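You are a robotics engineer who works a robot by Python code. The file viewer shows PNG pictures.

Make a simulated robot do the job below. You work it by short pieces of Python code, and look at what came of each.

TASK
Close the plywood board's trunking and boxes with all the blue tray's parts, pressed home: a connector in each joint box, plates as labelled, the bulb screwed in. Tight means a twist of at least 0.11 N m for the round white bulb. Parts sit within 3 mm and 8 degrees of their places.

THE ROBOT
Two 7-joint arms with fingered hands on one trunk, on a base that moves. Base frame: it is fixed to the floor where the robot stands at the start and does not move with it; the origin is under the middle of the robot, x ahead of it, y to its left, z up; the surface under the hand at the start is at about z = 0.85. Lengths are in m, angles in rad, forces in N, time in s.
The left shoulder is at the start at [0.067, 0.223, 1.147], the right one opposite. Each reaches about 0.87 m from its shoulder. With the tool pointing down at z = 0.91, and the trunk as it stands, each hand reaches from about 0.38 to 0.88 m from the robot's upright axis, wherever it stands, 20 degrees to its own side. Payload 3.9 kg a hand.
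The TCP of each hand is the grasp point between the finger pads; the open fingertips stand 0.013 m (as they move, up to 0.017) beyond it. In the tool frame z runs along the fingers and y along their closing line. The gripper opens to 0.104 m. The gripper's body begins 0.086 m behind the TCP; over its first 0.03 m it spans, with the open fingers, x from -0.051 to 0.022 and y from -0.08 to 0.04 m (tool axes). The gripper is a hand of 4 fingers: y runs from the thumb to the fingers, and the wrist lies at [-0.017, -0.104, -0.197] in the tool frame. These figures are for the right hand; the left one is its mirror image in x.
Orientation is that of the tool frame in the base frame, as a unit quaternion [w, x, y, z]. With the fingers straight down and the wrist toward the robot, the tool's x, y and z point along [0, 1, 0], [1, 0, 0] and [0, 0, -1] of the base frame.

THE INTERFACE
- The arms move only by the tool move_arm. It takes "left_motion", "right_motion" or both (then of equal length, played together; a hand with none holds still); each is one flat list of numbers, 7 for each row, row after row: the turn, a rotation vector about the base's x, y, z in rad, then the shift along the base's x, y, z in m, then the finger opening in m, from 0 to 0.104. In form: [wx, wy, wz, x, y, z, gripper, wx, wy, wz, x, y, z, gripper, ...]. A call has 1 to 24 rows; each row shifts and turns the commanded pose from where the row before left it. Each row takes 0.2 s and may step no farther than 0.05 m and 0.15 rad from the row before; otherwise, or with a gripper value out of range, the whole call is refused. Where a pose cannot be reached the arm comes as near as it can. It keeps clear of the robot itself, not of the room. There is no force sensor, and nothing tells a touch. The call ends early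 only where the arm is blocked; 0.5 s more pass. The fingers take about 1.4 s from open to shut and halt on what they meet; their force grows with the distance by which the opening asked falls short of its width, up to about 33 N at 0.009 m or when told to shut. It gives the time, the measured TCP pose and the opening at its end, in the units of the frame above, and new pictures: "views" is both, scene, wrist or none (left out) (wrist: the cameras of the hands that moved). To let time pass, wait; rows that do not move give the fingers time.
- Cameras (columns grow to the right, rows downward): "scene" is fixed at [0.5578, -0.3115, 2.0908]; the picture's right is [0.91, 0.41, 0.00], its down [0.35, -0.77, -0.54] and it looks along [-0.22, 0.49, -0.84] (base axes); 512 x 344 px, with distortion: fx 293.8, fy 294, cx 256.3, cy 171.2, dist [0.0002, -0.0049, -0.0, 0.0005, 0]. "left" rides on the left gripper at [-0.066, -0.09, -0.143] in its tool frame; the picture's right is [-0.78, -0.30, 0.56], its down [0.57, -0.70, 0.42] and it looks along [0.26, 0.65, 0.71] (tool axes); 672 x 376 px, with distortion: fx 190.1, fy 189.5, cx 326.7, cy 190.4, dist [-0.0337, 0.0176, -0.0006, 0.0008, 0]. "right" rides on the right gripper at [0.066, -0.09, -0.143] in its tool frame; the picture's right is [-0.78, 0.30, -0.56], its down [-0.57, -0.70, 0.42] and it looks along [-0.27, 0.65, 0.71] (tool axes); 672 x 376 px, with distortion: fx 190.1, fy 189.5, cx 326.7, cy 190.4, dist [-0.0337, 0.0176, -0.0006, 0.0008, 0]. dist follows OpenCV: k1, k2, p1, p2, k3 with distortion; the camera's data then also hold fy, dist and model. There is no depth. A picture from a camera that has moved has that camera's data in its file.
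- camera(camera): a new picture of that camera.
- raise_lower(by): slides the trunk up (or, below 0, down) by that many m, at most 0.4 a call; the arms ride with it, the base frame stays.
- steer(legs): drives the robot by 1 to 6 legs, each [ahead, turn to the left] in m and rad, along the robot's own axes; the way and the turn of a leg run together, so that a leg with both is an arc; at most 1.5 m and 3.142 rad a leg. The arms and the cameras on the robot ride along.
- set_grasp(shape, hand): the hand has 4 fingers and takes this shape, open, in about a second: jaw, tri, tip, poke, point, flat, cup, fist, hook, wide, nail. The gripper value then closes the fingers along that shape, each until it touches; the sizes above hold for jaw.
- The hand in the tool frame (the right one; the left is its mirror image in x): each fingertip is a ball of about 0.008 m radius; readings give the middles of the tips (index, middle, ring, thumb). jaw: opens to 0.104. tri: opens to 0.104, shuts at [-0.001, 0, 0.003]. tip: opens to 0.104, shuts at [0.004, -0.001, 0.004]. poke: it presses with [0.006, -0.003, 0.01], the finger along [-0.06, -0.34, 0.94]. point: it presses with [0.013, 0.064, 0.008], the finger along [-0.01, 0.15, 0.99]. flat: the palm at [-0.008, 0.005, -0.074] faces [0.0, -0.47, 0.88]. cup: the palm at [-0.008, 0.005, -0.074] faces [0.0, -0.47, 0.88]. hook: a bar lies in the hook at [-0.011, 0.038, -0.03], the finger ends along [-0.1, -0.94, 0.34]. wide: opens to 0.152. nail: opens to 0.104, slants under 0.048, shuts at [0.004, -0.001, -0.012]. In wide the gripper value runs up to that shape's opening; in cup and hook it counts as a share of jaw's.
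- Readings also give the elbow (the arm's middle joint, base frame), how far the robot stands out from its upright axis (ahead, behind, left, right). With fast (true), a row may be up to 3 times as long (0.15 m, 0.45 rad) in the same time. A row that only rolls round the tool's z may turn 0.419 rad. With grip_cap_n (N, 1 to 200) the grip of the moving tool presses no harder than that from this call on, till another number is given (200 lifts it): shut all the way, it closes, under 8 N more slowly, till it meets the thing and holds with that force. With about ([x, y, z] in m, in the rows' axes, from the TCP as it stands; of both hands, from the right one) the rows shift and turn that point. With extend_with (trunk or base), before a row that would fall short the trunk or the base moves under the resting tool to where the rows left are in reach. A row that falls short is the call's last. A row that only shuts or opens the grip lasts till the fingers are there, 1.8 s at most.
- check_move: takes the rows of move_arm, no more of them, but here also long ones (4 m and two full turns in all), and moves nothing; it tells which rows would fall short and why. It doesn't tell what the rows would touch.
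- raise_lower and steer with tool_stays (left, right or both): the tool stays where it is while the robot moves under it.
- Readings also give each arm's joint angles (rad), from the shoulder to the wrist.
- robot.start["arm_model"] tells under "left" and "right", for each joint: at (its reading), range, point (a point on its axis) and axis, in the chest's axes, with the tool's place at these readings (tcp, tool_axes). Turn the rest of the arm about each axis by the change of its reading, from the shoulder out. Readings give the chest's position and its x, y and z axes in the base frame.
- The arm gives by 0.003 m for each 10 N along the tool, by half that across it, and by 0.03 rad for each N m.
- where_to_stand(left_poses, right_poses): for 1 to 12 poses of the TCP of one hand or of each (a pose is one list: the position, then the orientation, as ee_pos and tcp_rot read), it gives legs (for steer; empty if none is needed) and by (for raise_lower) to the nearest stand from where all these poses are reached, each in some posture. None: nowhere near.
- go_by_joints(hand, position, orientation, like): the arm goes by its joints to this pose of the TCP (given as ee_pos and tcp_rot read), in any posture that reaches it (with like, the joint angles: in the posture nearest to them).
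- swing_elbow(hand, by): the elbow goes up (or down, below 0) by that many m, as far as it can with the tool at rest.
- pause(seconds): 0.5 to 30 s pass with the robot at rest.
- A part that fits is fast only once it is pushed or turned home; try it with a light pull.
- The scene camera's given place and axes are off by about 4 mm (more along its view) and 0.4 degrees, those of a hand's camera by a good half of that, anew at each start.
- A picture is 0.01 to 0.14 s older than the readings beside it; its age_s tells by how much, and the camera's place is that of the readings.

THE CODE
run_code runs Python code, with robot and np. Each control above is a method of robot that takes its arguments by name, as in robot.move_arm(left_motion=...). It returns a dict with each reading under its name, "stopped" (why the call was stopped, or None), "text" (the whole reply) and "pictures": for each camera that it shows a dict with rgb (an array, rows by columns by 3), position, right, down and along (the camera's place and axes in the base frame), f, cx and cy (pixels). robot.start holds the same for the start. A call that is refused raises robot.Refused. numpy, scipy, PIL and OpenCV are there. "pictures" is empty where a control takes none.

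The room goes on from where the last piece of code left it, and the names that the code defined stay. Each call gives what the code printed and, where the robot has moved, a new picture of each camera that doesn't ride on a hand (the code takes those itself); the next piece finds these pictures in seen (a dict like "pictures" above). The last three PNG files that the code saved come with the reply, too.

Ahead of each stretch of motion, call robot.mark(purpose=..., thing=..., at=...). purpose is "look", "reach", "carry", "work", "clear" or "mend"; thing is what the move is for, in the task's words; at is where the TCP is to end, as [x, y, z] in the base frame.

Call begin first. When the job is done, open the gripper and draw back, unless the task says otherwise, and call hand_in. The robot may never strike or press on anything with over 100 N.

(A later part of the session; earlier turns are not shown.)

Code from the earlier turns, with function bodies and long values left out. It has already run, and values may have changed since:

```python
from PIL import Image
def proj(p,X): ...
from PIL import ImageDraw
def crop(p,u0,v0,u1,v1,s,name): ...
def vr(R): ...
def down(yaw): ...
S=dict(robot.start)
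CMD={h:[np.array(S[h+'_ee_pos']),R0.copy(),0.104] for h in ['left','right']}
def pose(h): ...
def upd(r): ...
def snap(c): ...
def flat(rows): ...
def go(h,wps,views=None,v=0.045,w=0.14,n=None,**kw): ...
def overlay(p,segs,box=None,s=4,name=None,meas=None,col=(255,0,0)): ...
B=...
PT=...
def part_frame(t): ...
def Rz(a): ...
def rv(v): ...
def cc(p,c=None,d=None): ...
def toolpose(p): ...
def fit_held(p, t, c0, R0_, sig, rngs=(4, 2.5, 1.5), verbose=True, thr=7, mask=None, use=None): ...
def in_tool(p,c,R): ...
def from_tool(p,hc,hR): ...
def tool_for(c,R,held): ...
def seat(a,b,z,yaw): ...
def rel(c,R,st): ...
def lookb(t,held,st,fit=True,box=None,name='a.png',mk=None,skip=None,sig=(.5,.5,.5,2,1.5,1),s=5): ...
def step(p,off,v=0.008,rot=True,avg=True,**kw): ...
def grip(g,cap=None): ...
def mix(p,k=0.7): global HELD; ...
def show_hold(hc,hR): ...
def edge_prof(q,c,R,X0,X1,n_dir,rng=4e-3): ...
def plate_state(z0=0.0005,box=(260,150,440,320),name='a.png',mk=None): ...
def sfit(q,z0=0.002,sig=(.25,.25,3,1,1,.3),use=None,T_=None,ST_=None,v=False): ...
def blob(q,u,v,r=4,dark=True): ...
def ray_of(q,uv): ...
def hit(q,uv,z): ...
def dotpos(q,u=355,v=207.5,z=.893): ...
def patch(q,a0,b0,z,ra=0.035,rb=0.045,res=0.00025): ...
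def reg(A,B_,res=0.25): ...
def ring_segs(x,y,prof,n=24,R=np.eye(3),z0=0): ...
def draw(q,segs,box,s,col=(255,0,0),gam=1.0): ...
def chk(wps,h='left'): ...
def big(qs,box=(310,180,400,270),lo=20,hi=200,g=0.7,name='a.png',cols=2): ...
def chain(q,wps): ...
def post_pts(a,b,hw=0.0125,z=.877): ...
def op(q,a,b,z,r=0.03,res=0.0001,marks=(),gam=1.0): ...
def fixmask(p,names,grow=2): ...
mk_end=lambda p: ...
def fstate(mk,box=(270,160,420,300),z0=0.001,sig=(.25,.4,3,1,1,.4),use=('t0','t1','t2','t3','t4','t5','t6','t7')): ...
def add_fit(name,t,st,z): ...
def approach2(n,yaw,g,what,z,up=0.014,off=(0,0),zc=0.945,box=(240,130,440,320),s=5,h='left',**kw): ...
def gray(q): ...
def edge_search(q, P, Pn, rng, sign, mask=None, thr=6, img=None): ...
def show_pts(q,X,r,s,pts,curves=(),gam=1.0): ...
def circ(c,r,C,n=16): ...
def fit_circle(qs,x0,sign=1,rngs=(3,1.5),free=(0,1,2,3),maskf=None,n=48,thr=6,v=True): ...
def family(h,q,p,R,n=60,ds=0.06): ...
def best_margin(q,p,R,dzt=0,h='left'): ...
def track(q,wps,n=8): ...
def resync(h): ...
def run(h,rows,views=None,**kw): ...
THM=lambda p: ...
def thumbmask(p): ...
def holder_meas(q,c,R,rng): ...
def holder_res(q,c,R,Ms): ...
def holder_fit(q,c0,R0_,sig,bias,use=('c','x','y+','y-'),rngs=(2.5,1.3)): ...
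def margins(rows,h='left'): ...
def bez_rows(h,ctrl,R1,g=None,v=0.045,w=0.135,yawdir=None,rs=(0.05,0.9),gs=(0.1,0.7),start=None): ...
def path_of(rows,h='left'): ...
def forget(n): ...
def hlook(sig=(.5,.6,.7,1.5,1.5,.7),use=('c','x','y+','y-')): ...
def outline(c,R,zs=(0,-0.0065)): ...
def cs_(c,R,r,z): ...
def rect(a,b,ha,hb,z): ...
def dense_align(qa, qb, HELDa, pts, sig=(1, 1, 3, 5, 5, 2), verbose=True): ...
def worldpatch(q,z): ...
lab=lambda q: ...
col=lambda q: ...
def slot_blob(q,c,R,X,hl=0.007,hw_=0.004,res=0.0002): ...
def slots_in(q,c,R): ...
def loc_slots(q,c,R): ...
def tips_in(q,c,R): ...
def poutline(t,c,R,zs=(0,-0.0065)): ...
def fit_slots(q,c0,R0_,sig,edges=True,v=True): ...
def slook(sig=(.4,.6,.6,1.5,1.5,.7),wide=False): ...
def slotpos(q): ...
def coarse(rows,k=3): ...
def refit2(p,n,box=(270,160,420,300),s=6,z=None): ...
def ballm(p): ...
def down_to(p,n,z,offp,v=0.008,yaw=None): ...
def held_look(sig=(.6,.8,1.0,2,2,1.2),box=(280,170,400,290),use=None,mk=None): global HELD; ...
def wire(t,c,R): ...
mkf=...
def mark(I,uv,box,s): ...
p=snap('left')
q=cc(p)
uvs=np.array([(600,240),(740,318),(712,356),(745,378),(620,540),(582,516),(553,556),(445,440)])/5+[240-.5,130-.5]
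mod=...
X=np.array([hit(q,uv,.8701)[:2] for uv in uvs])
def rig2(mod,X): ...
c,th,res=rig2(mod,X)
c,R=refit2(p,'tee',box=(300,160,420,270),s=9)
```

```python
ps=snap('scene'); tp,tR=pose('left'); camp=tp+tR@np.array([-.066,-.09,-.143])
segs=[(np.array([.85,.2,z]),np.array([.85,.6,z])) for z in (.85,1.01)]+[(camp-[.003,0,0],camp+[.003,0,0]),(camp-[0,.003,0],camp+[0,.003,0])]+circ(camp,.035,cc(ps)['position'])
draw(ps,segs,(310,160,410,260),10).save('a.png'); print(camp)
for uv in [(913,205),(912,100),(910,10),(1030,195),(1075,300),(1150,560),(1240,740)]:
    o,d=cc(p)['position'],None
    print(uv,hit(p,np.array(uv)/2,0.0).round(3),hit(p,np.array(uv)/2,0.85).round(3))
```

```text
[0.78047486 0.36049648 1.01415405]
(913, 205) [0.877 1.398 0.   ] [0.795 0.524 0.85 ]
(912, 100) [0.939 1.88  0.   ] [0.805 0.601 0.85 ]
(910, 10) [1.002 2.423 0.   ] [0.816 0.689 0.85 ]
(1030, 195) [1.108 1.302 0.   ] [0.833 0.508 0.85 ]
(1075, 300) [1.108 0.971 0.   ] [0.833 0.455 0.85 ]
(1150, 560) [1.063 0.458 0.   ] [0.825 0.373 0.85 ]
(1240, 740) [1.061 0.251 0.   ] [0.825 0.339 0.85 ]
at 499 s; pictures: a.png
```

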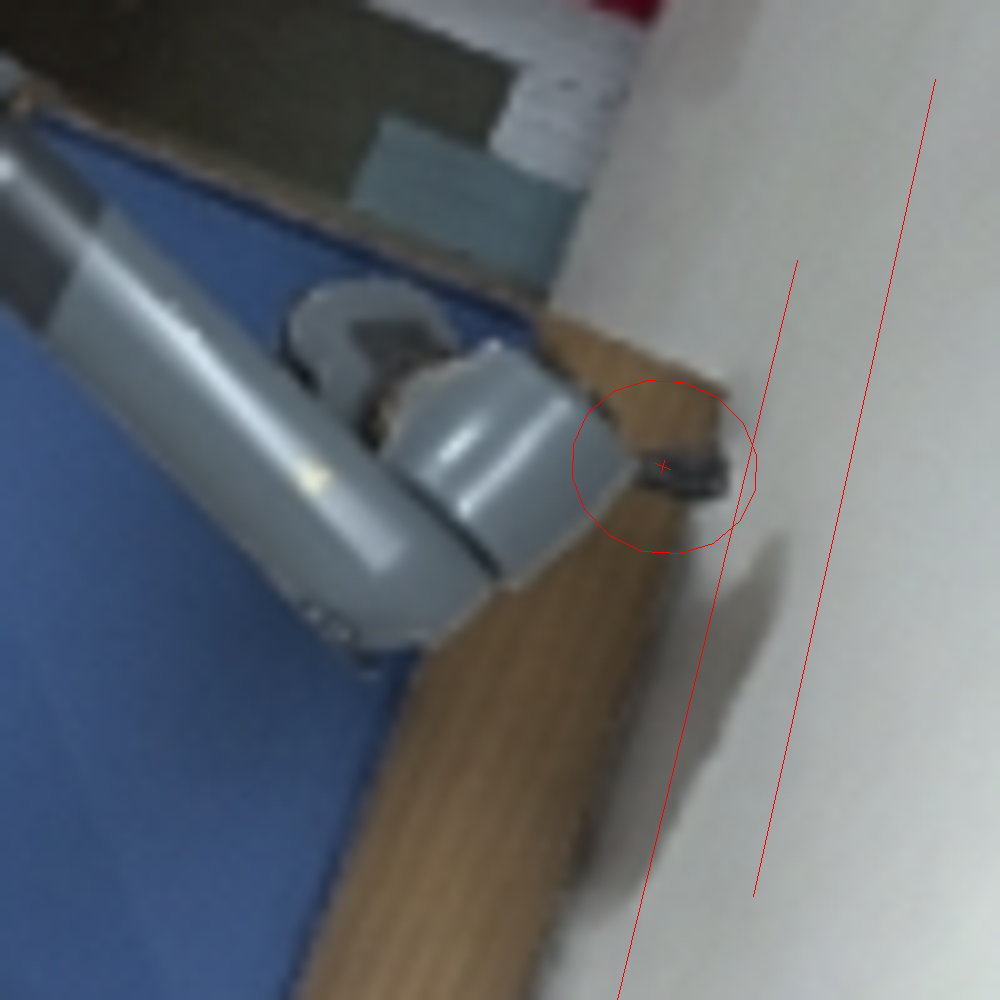

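```python
for uv in [(660,0),(600,170),(552,295)]: print(hit(ps,np.array(uv)/10+[309.5,159.5],0).round(3))
robot.mark(purpose='mend',thing='tee',at=[float(x) for x in CMD['left'][0]])
r=robot.set_grasp(shape='tip',hand='left'); upd(r); CMD['left'][2]=0.104; print(r['text'][:900])
p=snap('left'); p['d']=np.zeros(6); c,R=refit2(p,'tee',box=(270,140,430,310),s=6)
```

```text
[0.893 1.435 0.   ]
[0.885 1.242 0.   ]
[0.876 1.108 0.   ]
time: 500.2
left_ee_pos: [0.6791, 0.4035, 0.8705]
left_tcp_rot: [0.0, -0.258, 0.966, -0.004]
left_finger_gap: 0.092
left_shape: tip
left_fingertips: [[-0.0119, 0.0551, 0.0044], [0.0115, -0.0043, -0.0452], [0.0303, -0.0076, -0.0536], [0.0008, -0.0571, 0.0022]]
left_joint angles: [0.408, 1.138, -0.51, 1.121, 0.857, -1.827, 2.44]
left_elbow: [0.3717, 0.3448, 1.1351]
right_ee_pos: [0.2212, -0.5005, 1.1294]
right_tcp_rot: [-0.401, 0.697, 0.117, 0.583]
right_finger_gap: 0.0444
right_shape: nail
right_fingertips: [[0.0097, 0.0298, -0.0107], [-0.0101, -0.004, -0.0455], [-0.0308, -0.007, -0.0542], [-0.0002, -0.0312, -0.0129]]
right_joint angles: [1.199, 2.368, -1.714, 2.142, -2.71, -0.689, -0.113]
right_elbow: [-0.2198, -0.411, 1.3695]
trunk travel left (down, up): [-0.694, 0.246]
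robot x, y, heading: [0.0023, -0.0019, -0.453]
stands out: [0.573, 0.241, 0.715, 0.565]
chest position: [0.0001, 0.00
held dx [-0.75 -2.79  0.   -0.   -0.   -1.65] sd [0.15 0.12 0.02 0.02 0.02 0.27] {'t0': (16, 0.07), 't1': (2, -0.1), 't2': (2, 0.02), 't3': (2, 0.21), 't4': (18, 0.53), 't5': (2, -0.15), 't6': (2, -0.12), 't7': (19, 0.15)}
{'x': 0.7076, 'y': 0.4198, 'yaw': 140.335}
in tool [-31.63  -0.13   0.39] rot [-0.1  -0.39 20.4 ] k 0
tips [array([58.6, -0.8, -4.4]), array([11.4, 41.7, 45.6]), array([-42.1,  50.3,  -1.4])]
at 500 s; pictures: scene, a.png
```

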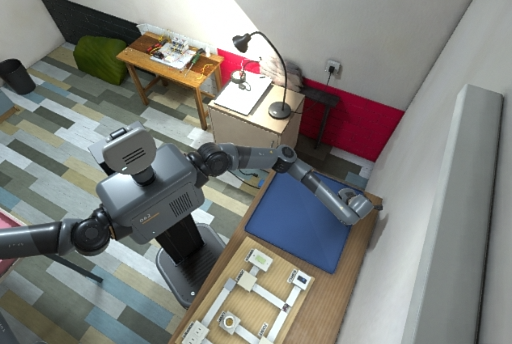

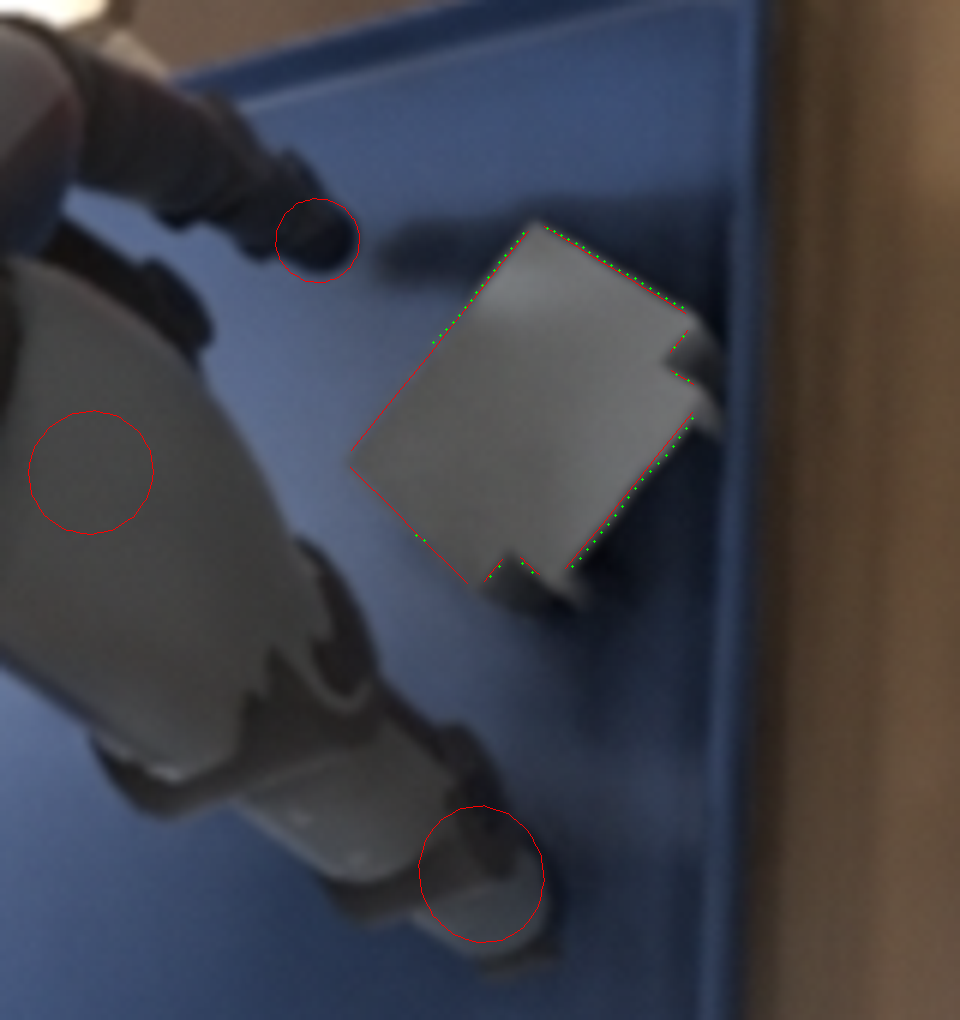

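```python
def teepose(thumb,phi,lean,thumb_tool):
    t=PT['tee']; c,R=part_frame(t)
    R1=down(t['yaw']+phi); ax=R1[:,1]
    # lean the upper hand toward +tool x
    Rt=rv(ax*np.radians(lean))@R1
    if (-Rt[:,2])@R1[:,0]<0: Rt=rv(-ax*np.radians(lean))@R1
    return c+R@np.array(thumb)*1e-3-Rt@np.array(thumb_tool),Rt
tgt,R1=teepose((-29.5,25.0,-2.6),-4,8,(0.0005,-0.0325,0.002))
print(tgt, tgt+R1@np.array([-.066,-.09,-.143]), (part_frame(PT['tee'])[1].T@(tgt+R1@np.array([-.0105,.0325,.004])-part_frame(PT['tee'])[0])*1e3).round(1))
tp,tR=toolpose(p); e=tp-CMD['left'][0]; print(e)
rows=bez_rows('left',[tgt-e+[0,0,.001]],R1,g=0.048,v=0.008,w=0.09,rs=(0,.8),gs=(0.0,.9)); print(len(rows),margins(rows))
robot.mark(purpose='reach',thing='tee',at=[float(x) for x in tgt]); run('left',rows)
p=snap('left'); p['d']=np.zeros(6); c,R=refit2(p,'tee',box=(280,150,420,300),s=7); print(S['left_fingertips'],S['left_finger_gap'])
```

```text
[0.69099715 0.40435582 0.86955012] [0.78748678 0.37509845 1.02034388] [34.6  9.3 -3. ]
[ 0.00214706 -0.00091714 -0.00044047]
6 ([0.28, 0.33, 0.26, 0.19, 0.14, 0.15], array([ 0.9 ,  1.3 , -1.42,  1.06,  1.45, -1.61,  2.85]))
left t=502.1 pos [0.6889 0.4032 0.8698] err mm [ 0.  -2.1 -1.2] rot err [-0.17 -0.31 -0.07] gap 0.0555 q [ 0.5   1.05 -0.5   0.98  0.8  -1.87  2.7 ]
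held dx [ 0.38  0.07  0.   -0.    0.    0.32] sd [0.14 0.11 0.02 0.02 0.02 0.27] {'t0': (21, -0.05), 't1': (4, 0.01), 't2': (2, -0.49), 't3': (2, 0.15), 't4': (18, 0.56), 't5': (2, -0.2), 't6': (2, 0.1), 't7': (19, 0.14)}
{'x': 0.7073, 'y': 0.42, 'yaw': 140.6588}
in tool [-23.33  -2.7    4.22] rot [ 8.13 -0.58  4.24] k 0
tips [array([36.3, 10. , -2.6]), array([ 3.2, 40.8, 44.4]), array([-30.1,  25.9,  -2. ])]
[[-0.0104, 0.0328, 0.0048], [0.0109, -0.0028, -0.0455], [0.0299, -0.0071, -0.0549], [0.0003, -0.0346, 0.003]] 0.0555
at 502 s; pictures: scene, a.png
```

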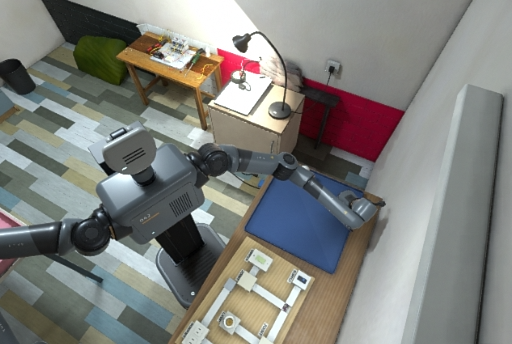

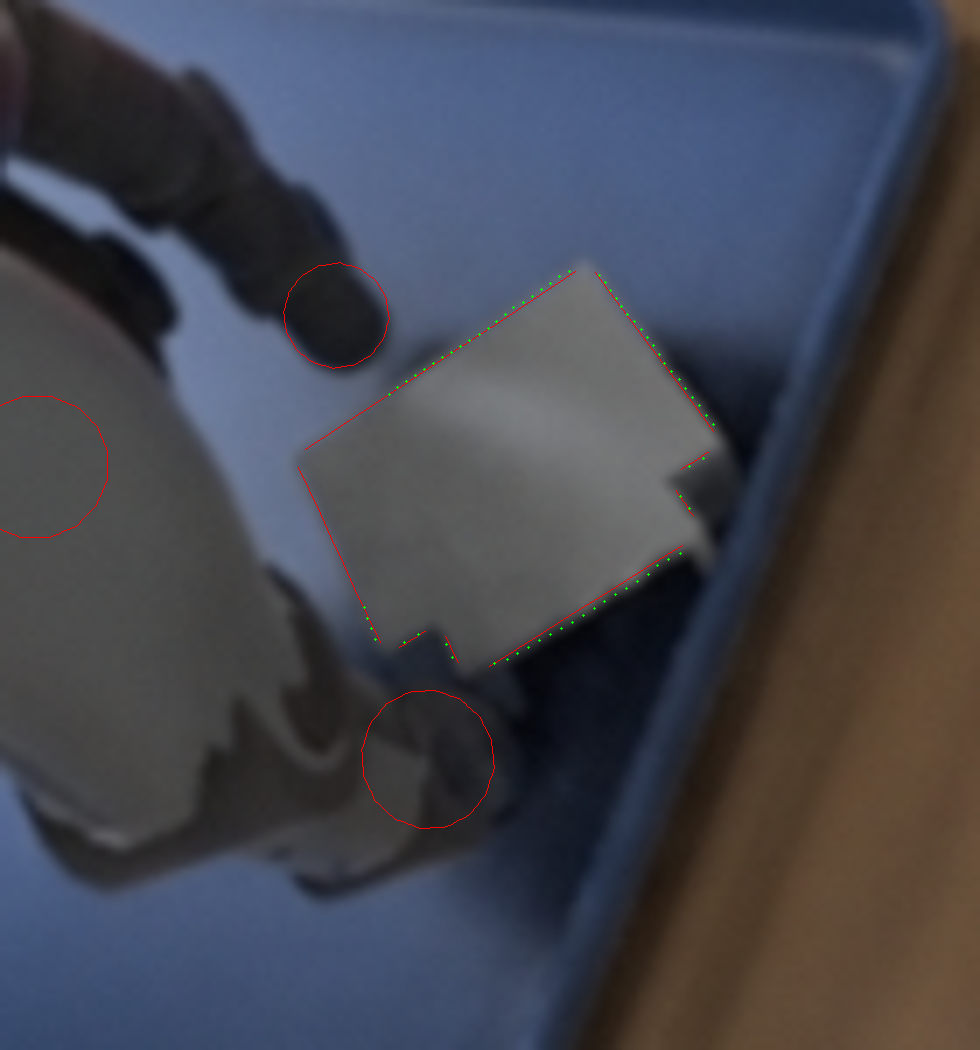

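```python
tgt,R1=teepose((-33.0,24.8,-3.0),-7.5,8,p['tips'][3])
tp,tR=toolpose(p); e=tp-CMD['left'][0]
go('left',[(tgt-e,R1@tR.T@CMD['left'][1],None)],n=2)
grip(0.028,7)
p=snap('left'); p['d']=np.zeros(6); c,R=refit2(p,'tee',box=(280,150,420,300),s=7); print(S['left_fingertips'],S['left_finger_gap'])
I1=Image.open('a.png').copy(); I1.save('b.png')
upd(robot.pause(seconds=1.5))
p=snap('left'); p['d']=np.zeros(6); c,R=refit2(p,'tee',box=(280,150,420,300),s=7); print(S['left_fingertips'],S['left_finger_gap'])
```

```text
left t=503.1 pos [0.6933 0.4048 0.8709] err mm [ 0.1 -0.8  0.8] rot err [-0.21 -0.23  0.05] gap 0.0476 q [ 0.5   1.06 -0.52  0.98  0.79 -1.85  2.65]
left t=504.2 pos [0.6925 0.405  0.8698] err mm [-0.7 -0.6 -0.3] rot err [-0.32 -0.27  0.05] gap 0.0345 q [ 0.5   1.06 -0.52  0.98  0.79 -1.85  2.65]
held dx [ 2.38 -1.01  0.    0.   -0.    3.05] sd [0.17 0.14 0.02 0.02 0.02 0.29] {'t0': (16, 0.24), 't4': (17, 0.65), 't5': (2, 0.02), 't6': (2, 0.27), 't7': (19, -0.02)}
{'x': 0.7061, 'y': 0.4223, 'yaw': 143.712}
in tool [-20.62   1.97   3.48] rot [ 7.73 -0.72 10.34] k 0
tips [array([22.6,  7.8, -2.5]), array([ 2.6, 38.2, 47.8]), array([-23.7,  25.2,  -1.7])]
[[-0.0086, 0.0228, 0.0044], [0.0106, -0.0024, -0.049], [0.0296, -0.0058, -0.0561], [-0.0001, -0.0259, 0.0024]] 0.0345
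held dx [-0.25  0.14  0.    0.   -0.   -1.1 ] sd [0.17 0.14 0.02 0.02 0.02 0.29] {'t0': (17, 0.24), 't4': (16, 0.67), 't5': (2, -0.08), 't6': (2, 0.16), 't7': (19, 0.06)}
{'x': 0.7062, 'y': 0.422, 'yaw': 142.6165}
in tool [-20.57   1.97   3.53] rot [ 7.73 -0.67  9.24] k 0
tips [array([22.4,  8.2, -2.5]), array([ 1.2, 39.8, 55.9]), array([-22.7,  24.2,  -2.5])]
[[-0.0086, 0.0228, 0.0044], [0.011, -0.0033, -0.0572], [0.0305, -0.0052, -0.064], [-0.0002, -0.0243, 0.0033]] 0.0328
at 506 s; pictures: scene, b.png, a.png
```

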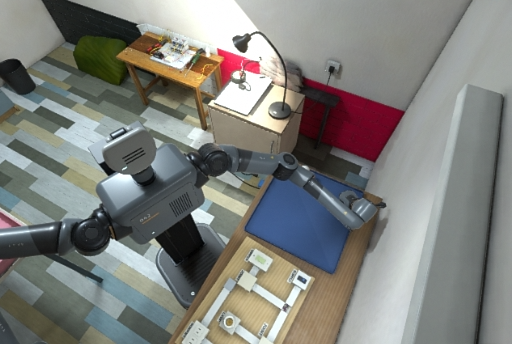

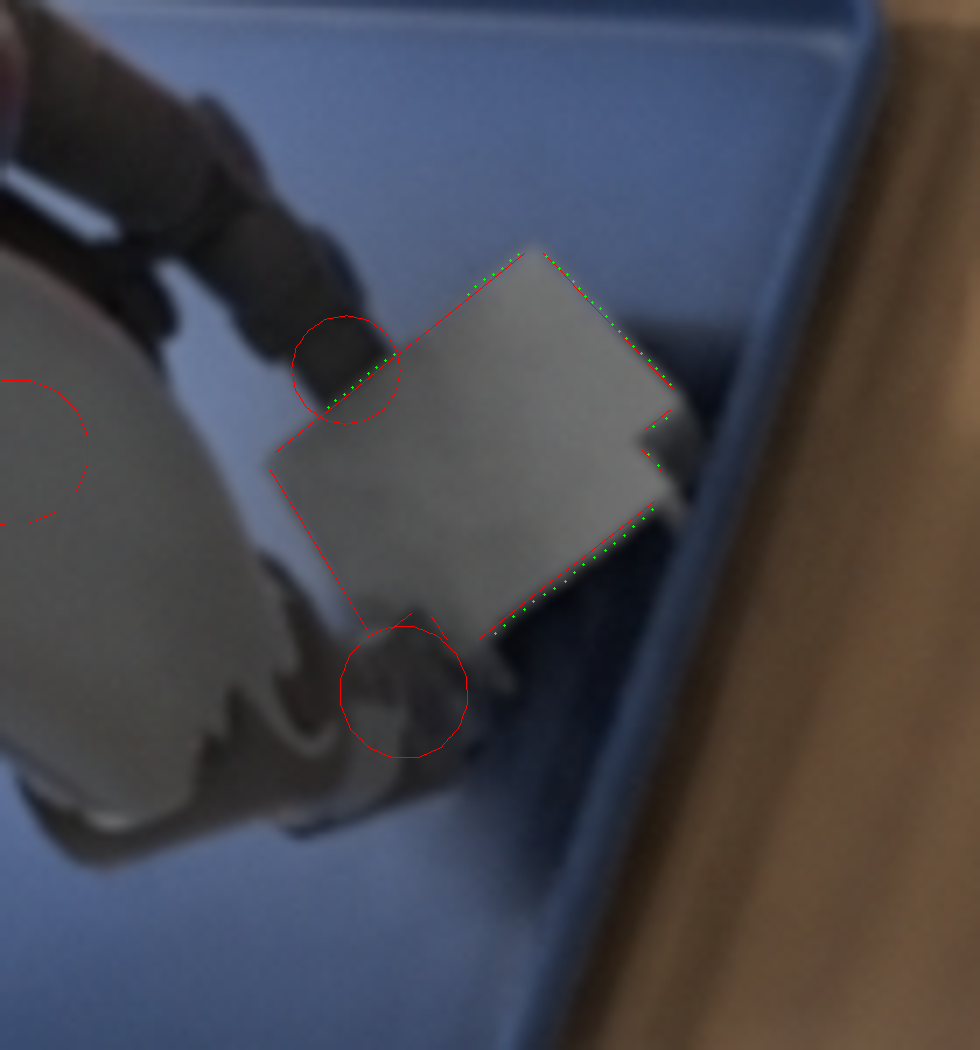

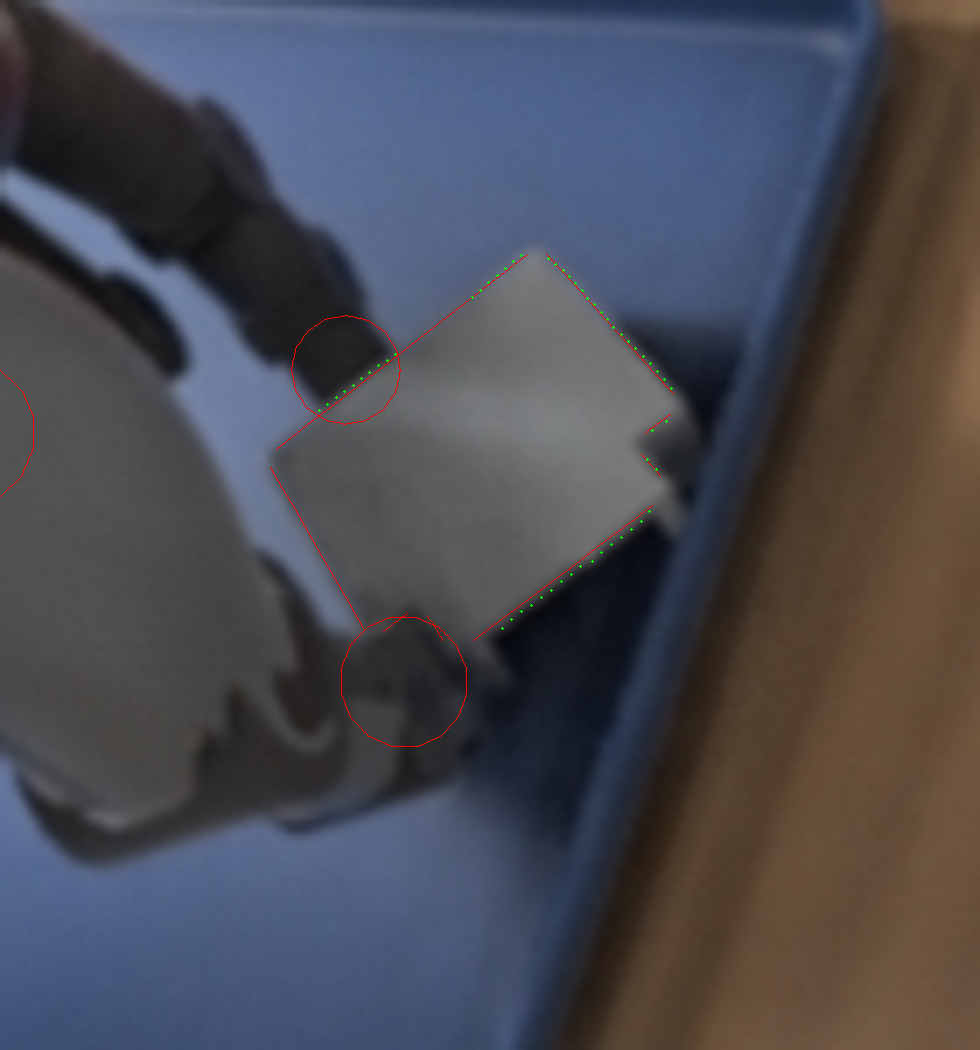

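```python
H='left'; what='tee'; T=dict(PT['tee']); HELD=in_tool(p,c,R); FZ=.8799; ST=seat(B['a1'],B['bt'],FZ,0); ERR=[]
robot.mark(purpose='carry',thing='tee',at=[float(x) for x in ST[0]])
go('left',[(CMD['left'][0]+[-.002,0,.008],None,None),(CMD['left'][0]+[-.008,0,.03],None,None)],v=0.012)
q=held_look(sig=(1,1,1.5,4,4,2),box=(290,160,420,290))
c_,R_=from_tool(q,*HELD); print(c_,np.degrees(vr(R_@Rz(-142))))
```

```text
left t=506.6 pos [0.685  0.405  0.9005] err mm [-0.2 -0.6  0.4] rot err [-0.27 -0.37 -0.06] gap 0.0323 q [ 0.43  1.12 -0.44  1.12  0.82 -1.93  2.68]
held dx [-0.82  0.27 -0.29  0.96 -2.22 -0.06] sd [0.66 0.17 1.06 0.9  1.18 0.44] {'t0': (14, 0.06), 't4': (12, 0.71), 't5': (2, -0.28), 't6': (2, -0.31), 't7': (19, 0.06)}
in tool [-20.39   1.13   3.8 ] rot [ 8.87 -2.8   9.03] k 0
0.0323 [[-9.6, 22.1, 4.0], [11.0, -3.3, -57.2], [0.3, -26.4, 3.1]]
[0.69854088 0.41986604 0.89989344] [0.55993102 2.20909357 0.53486853]
at 507 s; pictures: scene, a.png
```

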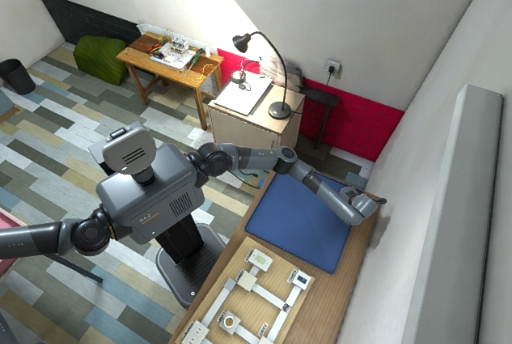

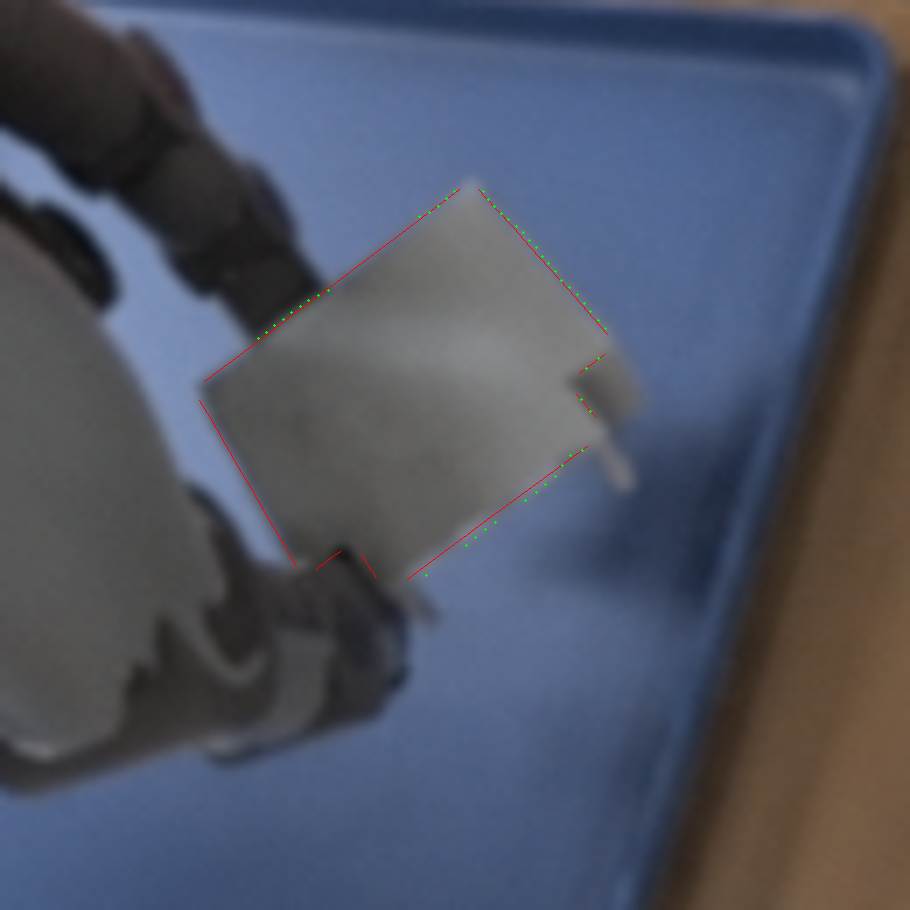

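```python
HELD=in_tool(p,c,R)
c2,R2=fit_held(q,T,*from_tool(q,*HELD),(.6,.6,.8,2,2,1.5),rngs=(3,2,1.3),mask=mkf(q),thr=5,use=['t0','t1','t2','t3','t5','t6','t7']); HELD=in_tool(q,c2,R2); show_hold(*HELD)
hp,hR=tool_for(ST[0]+[0,0,.034],ST[1],HELD); print(hp,np.degrees(np.arctan2(hR[1,1],hR[0,1])))
e=np.array([0,-.001,0])
rows=bez_rows('left',[(0.65,0.39,0.985),(0.62,0.10,1.0),hp-e+[0,0.01,.10],hp-e],hR,yawdir=-1,rs=(0.03,.85)); print(len(rows),margins(rows))
Pth=path_of(rows); print(np.array([x[0] if isinstance(x,tuple) else x for x in Pth]).round(3)[::2])
print(robot.check_move(left_motion=flat(np.vstack([coarse(rows),[[0,0,0,0,0,-.036,.028]]])))['text'][:500])
```

```text
held dx [-0.42  0.19 -0.31  1.21 -0.54 -0.48] sd [0.4  0.15 0.61 0.81 1.05 0.43] {'t0': (14, 0.04), 't5': (2, -0.23), 't6': (2, 0.15), 't7': (19, 0.05)}
in tool [-20.4    1.53   3.82] rot [ 8.98 -1.08  8.73] k 0
[ 0.59514813 -0.09723525  0.91448454] -16.728694976361506
24 ([0.11, 0.14, 0.14, 0.16, 0.2, 0.24, 0.29, 0.35, 0.36, 0.31, 0.28, 0.24, 0.22, 0.2, 0.19, 0.19, 0.2, 0.21, 0.23, 0.26, 0.31, 0.38, 0.45, 0.48], array([ 0.56,  1.05, -0.92,  2.04,  0.48, -1.13,  1.37]))
[[ 0.677  0.396  0.919]
 [ 0.66   0.345  0.951]
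 [ 0.65   0.301  0.965]
 [ 0.643  0.26   0.974]
 [ 0.637  0.221  0.98 ]
 [ 0.631  0.181  0.985]
 [ 0.625  0.142  0.988]
 [ 0.62   0.102  0.989]
 [ 0.614  0.061  0.989]
 [ 0.609  0.017  0.986]
 [ 0.602 -0.038  0.974]
 [ 0.595 -0.093  0.929]]
every row is in reach
left fingertips at the last pose, as now bent (base frame): [[0.614, -0.112, 0.876], [0.599, -0.077, 0.933], [0.603, -0.058, 0.937], [0.571, -0.089, 0.876]]
at 507 s; pictures: scene
```

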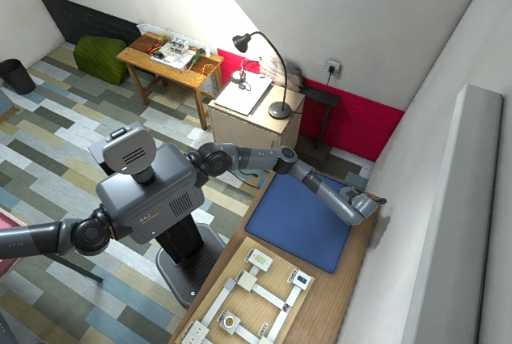

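```python
robot.mark(purpose='carry',thing='tee',at=[float(x) for x in hp]); run('left',rows)
UT=['t0','t1','t2','t3','t5','t6','t7']
def lookt(sig=(.6,.6,.6,1.5,1.5,1.5),box=(270,160,440,320),use=UT,keep=True):
    global HELD
    p=lookb(T,HELD,ST,fit=False)
    c,R=fit_held(p,dict(T,ch='rgb'),*from_tool(p,*HELD),sig,rngs=(2.6,1.8,1.2),mask=mkf(p),thr=4,use=use); print('seen',*rel(c,R,ST),'tips',tips_in(p,c,R)); p['seen']=(c,R); show_hold(*in_tool(p,c,R))
    I=overlay(cc(p),p['hsegs'],box,6,None,p['hmeas']); D=ImageDraw.Draw(I)
    for sg in wire(T,*ST)[1::3]:
        uv=(proj(cc(p),np.array(sg))+.5-np.array(box[:2]))*6; D.line([tuple(uv[0]),tuple(uv[1])],fill=(0,255,255))
    I.save('a.png'); return p
p=lookt()
```

```text
left t=511.9 pos [ 0.5952 -0.0978  0.914 ] err mm [ 0.1 -1.6 -0.5] rot err [ 0.27  0.45 -0.06] gap 0.0329 q [ 0.53  1.02 -0.88  2.03  0.48 -1.14  1.34]
tool vs cmd [ 0.9 -1.7 -0.5] [0.34 0.25 0.14] n [68, 35, 87, 102, 9, 22, 60, 33] d [-0.06 -0.09 -0.13 -0.51 -0.75  0.91] gap 0.0329
pred [ 1.05 -0.57 33.39] [0.3  0.29 0.14]
held dx [-0.2  -0.3   0.1   0.45 -0.34 -0.33] sd [0.31 0.11 0.42 0.62 0.86 0.37] {'t0': (30, 0.0), 't1': (16, 0.05), 't5': (2, 0.01), 't6': (2, 0.04), 't7': (15, 0.06)}
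seen [ 0.85 -0.87 33.49] [ 0.75 -0.05 -0.19] tips [array([22.1,  7.8, -2.3]), array([ 2.9, 40.3, 55.9]), array([-23.6,  24.8,  -2.5])]
in tool [-20.75   1.37   3.78] rot [ 9.46 -1.36  8.38] k 0
at 512 s; pictures: scene, a.png
```

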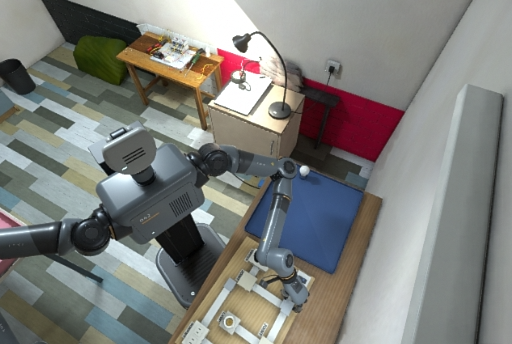

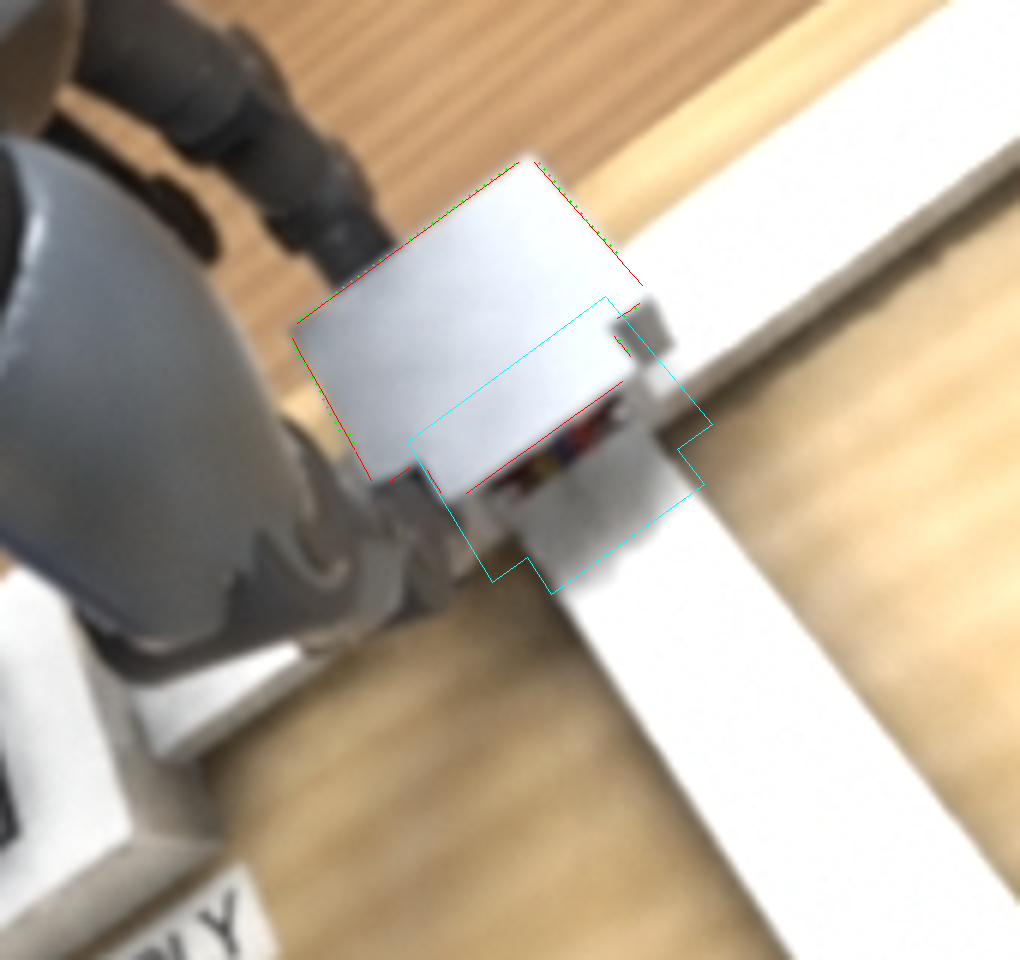

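```python
HELD=in_tool(p,*p['seen'])
step(p,(0,0,18.7),avg=False); p=lookt()
```

```text
left t=512.7 pos [ 0.5957 -0.096   0.9008] err mm [ 1.3 -0.8  1.4] rot err [0.3  0.53 0.22] gap 0.0329 q [ 0.51  1.01 -0.89  2.01  0.45 -1.11  1.35]
tool vs cmd [ 1.2 -0.5  0.3] [0.38 0.27 0.45] n [64, 27, 81, 102, 21, 36, 33] d [-0.07 -0.05 -0.03 -0.36  0.37  1.85] gap 0.0329
pred [ 0.19  1.23 19.44] [0.04 0.02 0.31]
held dx [ 0.11  0.06 -0.22  0.06 -0.2  -0.04] sd [0.3  0.11 0.42 0.63 0.86 0.37] {'t0': (30, 0.04), 't1': (16, -0.07), 't5': (2, 0.09), 't6': (2, -0.05), 't7': (13, -0.1)}
seen [ 0.3   1.28 19.23] [ 0.1  -0.18  0.27] tips [array([22. ,  7.7, -2.2]), array([ 3. , 40.3, 56.1]), array([-23.7,  24.7,  -2.3])]
in tool [-20.64   1.47   3.98] rot [ 9.54 -1.55  8.32] k 0
at 513 s; pictures: scene, a.png
```

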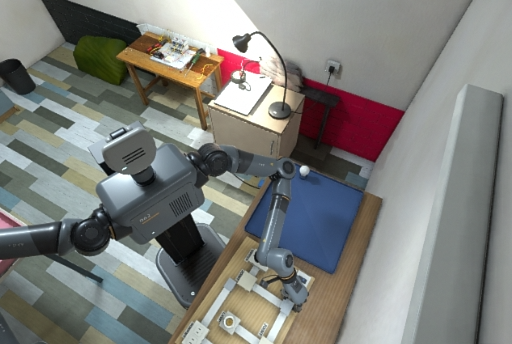

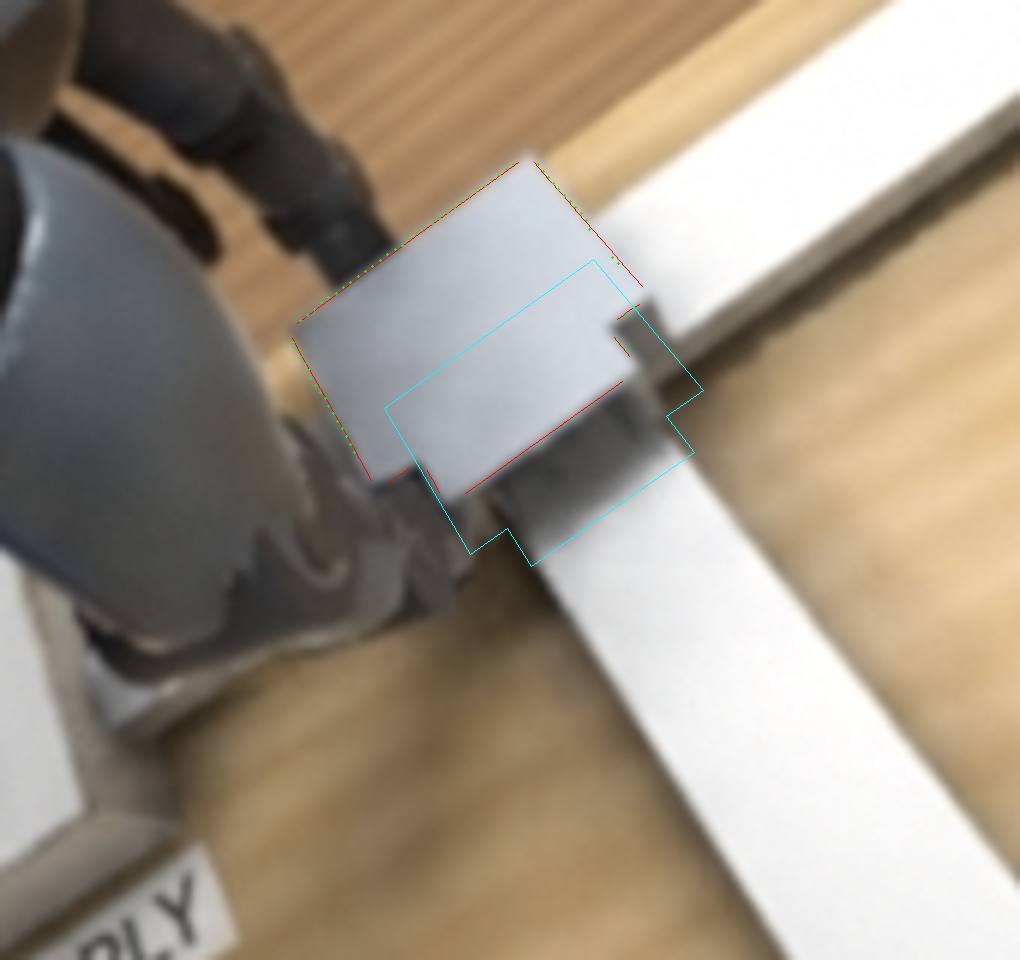

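```python
mix(p)
c0=CMD['left'][0].copy(); Rb=Rz(B['yaw'])
go('left',[(c0+Rb@np.array([-.3,-1.3,-1.2])*1e-3,None,None),(c0+Rb@np.array([-.3,-1.3,-3.5])*1e-3,None,None),(c0+Rb@np.array([-.3,-1.3,-6.2])*1e-3,None,None)],n=1)
p=lookt(sig=(.6,.6,1,2.5,2.5,1.5))
```

```text
left t=513.6 pos [ 0.5936 -0.097   0.8957] err mm [-0.3 -0.5  2.5] rot err [0.28 0.37 0.24] gap 0.0332 q [ 0.5   1.   -0.9   2.    0.43 -1.11  1.36]
tool vs cmd [0.4 0.3 2.2] [0.3  0.23 0.51] n [61, 26, 81, 101, 5, 21, 36, 34] d [-0.02 -0.08 -0.01 -0.59 -0.81  1.  ] gap 0.0332
pred [-0.85  0.62 15.09] [ 0.01 -0.16  0.35]
held dx [ 0.07  0.05  0.37 -0.57 -0.16 -0.38] sd [0.34 0.11 0.51 0.68 0.96 0.37] {'t0': (30, 0.04), 't1': (17, 0.05), 't5': (2, 0.22), 't6': (2, 0.07), 't7': (13, -0.07)}
seen [-0.78  0.68 15.46] [-0.55 -0.32 -0.03] tips [array([21.9,  7.9, -2.6]), array([ 2.8, 39.7, 56.1]), array([-23.9,  24.6,  -2.4])]
in tool [-20.67   1.5    3.55] rot [ 8.97 -1.66  7.93] k 0
at 514 s; pictures: scene, a.png
```

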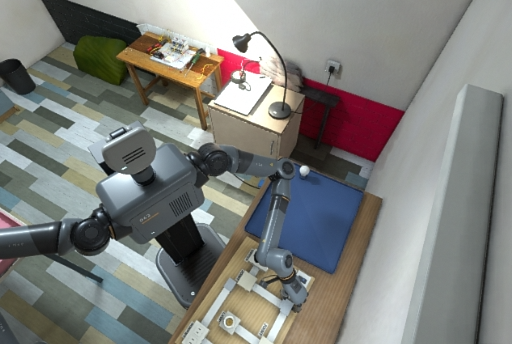

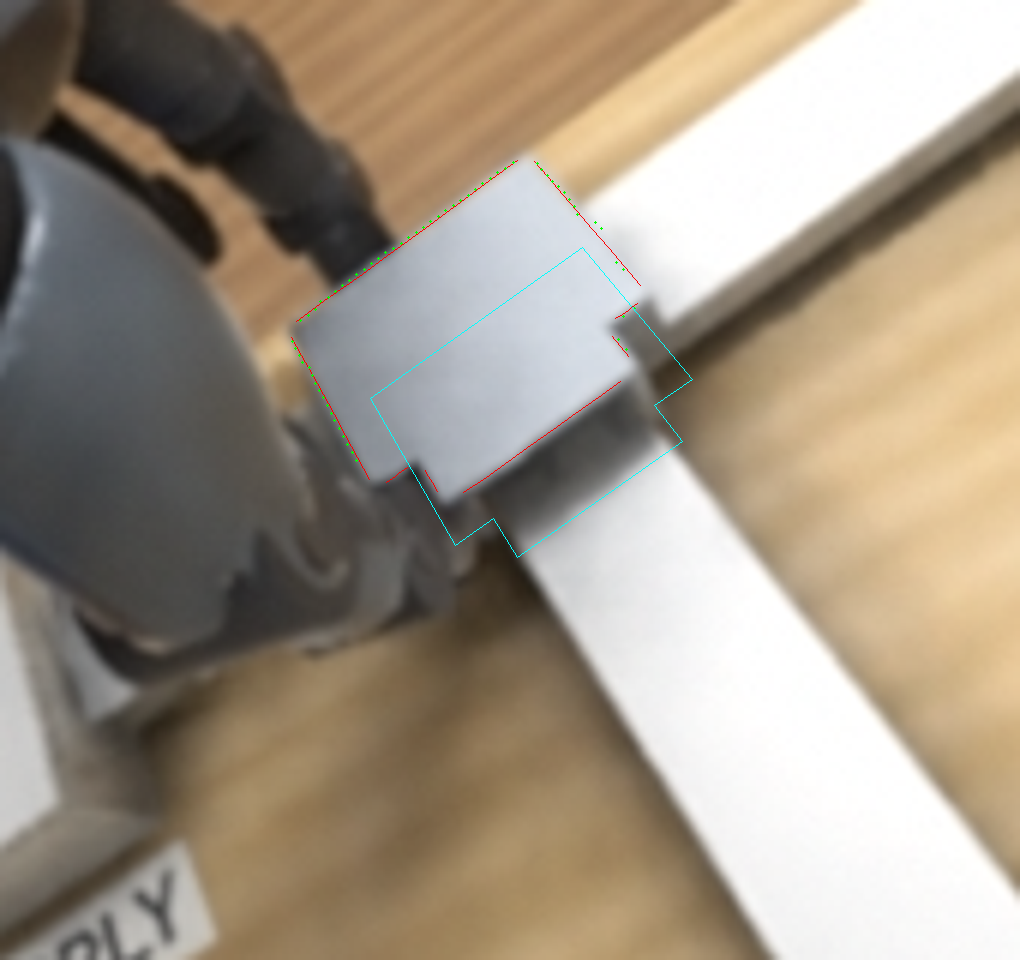

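```python
c0=CMD['left'][0].copy()
go('left',[(c0+Rb@np.array([.7,-.6,0])*1e-3,None,None),(c0+Rb@np.array([.7,-.6,-3.5])*1e-3,None,None)],n=1)
p=lookt(sig=(.6,.6,1,2.5,2.5,1.5))
```

```text
left t=514.5 pos [ 0.5951 -0.0989  0.8897] err mm [ 0.6 -1.7 -0. ] rot err [0.46 0.51 0.22] gap 0.0332 q [ 0.5   0.99 -0.9   1.98  0.42 -1.1   1.36]
tool vs cmd [ 0.7 -0.2 -0.5] [0.41 0.31 0.58] n [60, 21, 77, 99, 8, 28, 36, 39] d [-0.02 -0.12 -0.03 -0.85 -0.36  1.1 ] gap 0.0332
pred [ 0.18 -0.46  8.87] [ 0.11 -0.08  0.42]
held dx [-0.48 -0.8   0.56  0.54 -0.85  0.08] sd [0.34 0.11 0.51 0.7  0.99 0.39] {'t0': (30, 0.05), 't1': (17, 0.02), 't5': (2, -0.37), 't6': (2, 0.23), 't7': (16, 0.28)}
seen [-0.29 -1.27  9.43] [ 0.66 -0.92  0.5 ] tips [array([22.5,  8.5, -3.2]), array([ 4.3, 41.6, 55. ]), array([-23.1,  25.4,  -3.2])]
in tool [-21.62   1.08   3.52] rot [10.12 -2.3   8.36] k 0
at 514 s; pictures: scene, a.png
```

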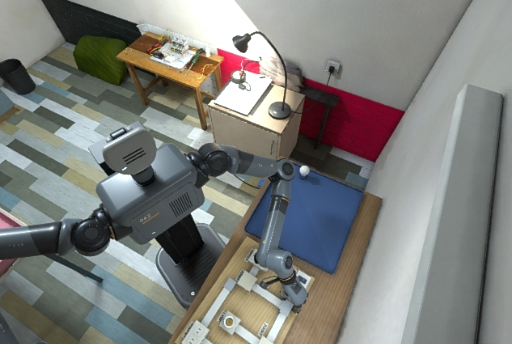

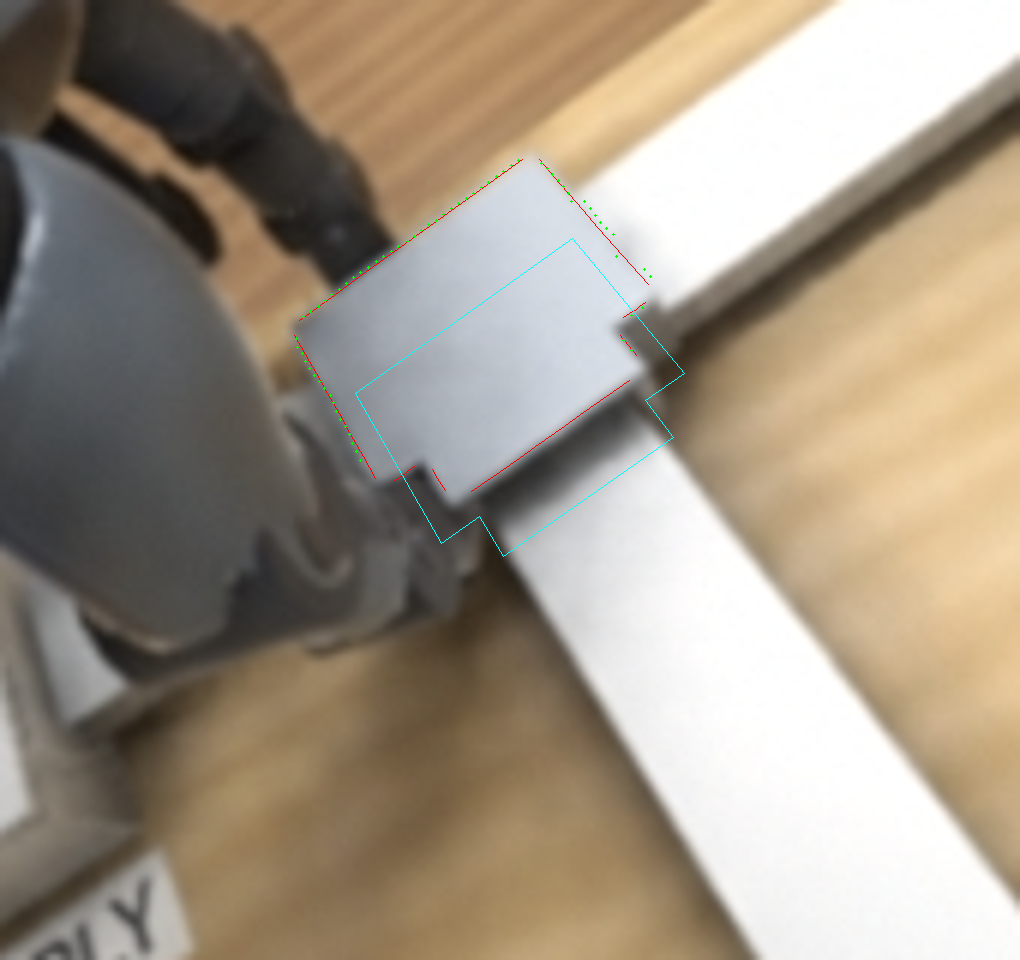

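```python
mix(p); c0=CMD['left'][0].copy()
go('left',[(c0+Rb@np.array([.1,.7,-4])*1e-3,None,None),(c0+Rb@np.array([.1,.8,-8])*1e-3,None,None)],n=1)
p=lookt(sig=(.6,.6,1,2.5,2.5,1.5))
```

```text
left t=515.4 pos [ 0.5961 -0.0953  0.8814] err mm [ 1.4  1.1 -0.3] rot err [0.37 0.44 0.23] gap 0.033 q [ 0.49  0.99 -0.91  1.97  0.41 -1.08  1.36]
tool vs cmd [ 0.7 -0.1  0.2] [0.39 0.27 0.5 ] n [57, 16, 72, 100, 9, 26, 33, 42] d [-0.01 -0.13 -0.12  0.1  -1.96  1.54] gap 0.033
pred [-0.04 -0.07  1.9 ] [ 0.48 -0.71  0.39]
held dx [-0.33 -0.57  0.99 -1.15 -0.03  0.37] sd [0.34 0.11 0.5  0.69 0.96 0.37] {'t0': (30, -0.05), 't1': (17, 0.13), 't5': (2, -0.39), 't6': (2, -0.01), 't7': (19, 0.36)}
seen [-0.38 -0.65  2.88] [-0.67 -0.74  0.76] tips [array([22.7,  8.8, -3.7]), array([ 4.5, 40.6, 55.2]), array([-23.3,  24.3,  -3.6])]
in tool [-22.11   0.92   2.78] rot [ 8.79 -2.2   8.7 ] k 0
at 515 s; pictures: scene, a.png
```

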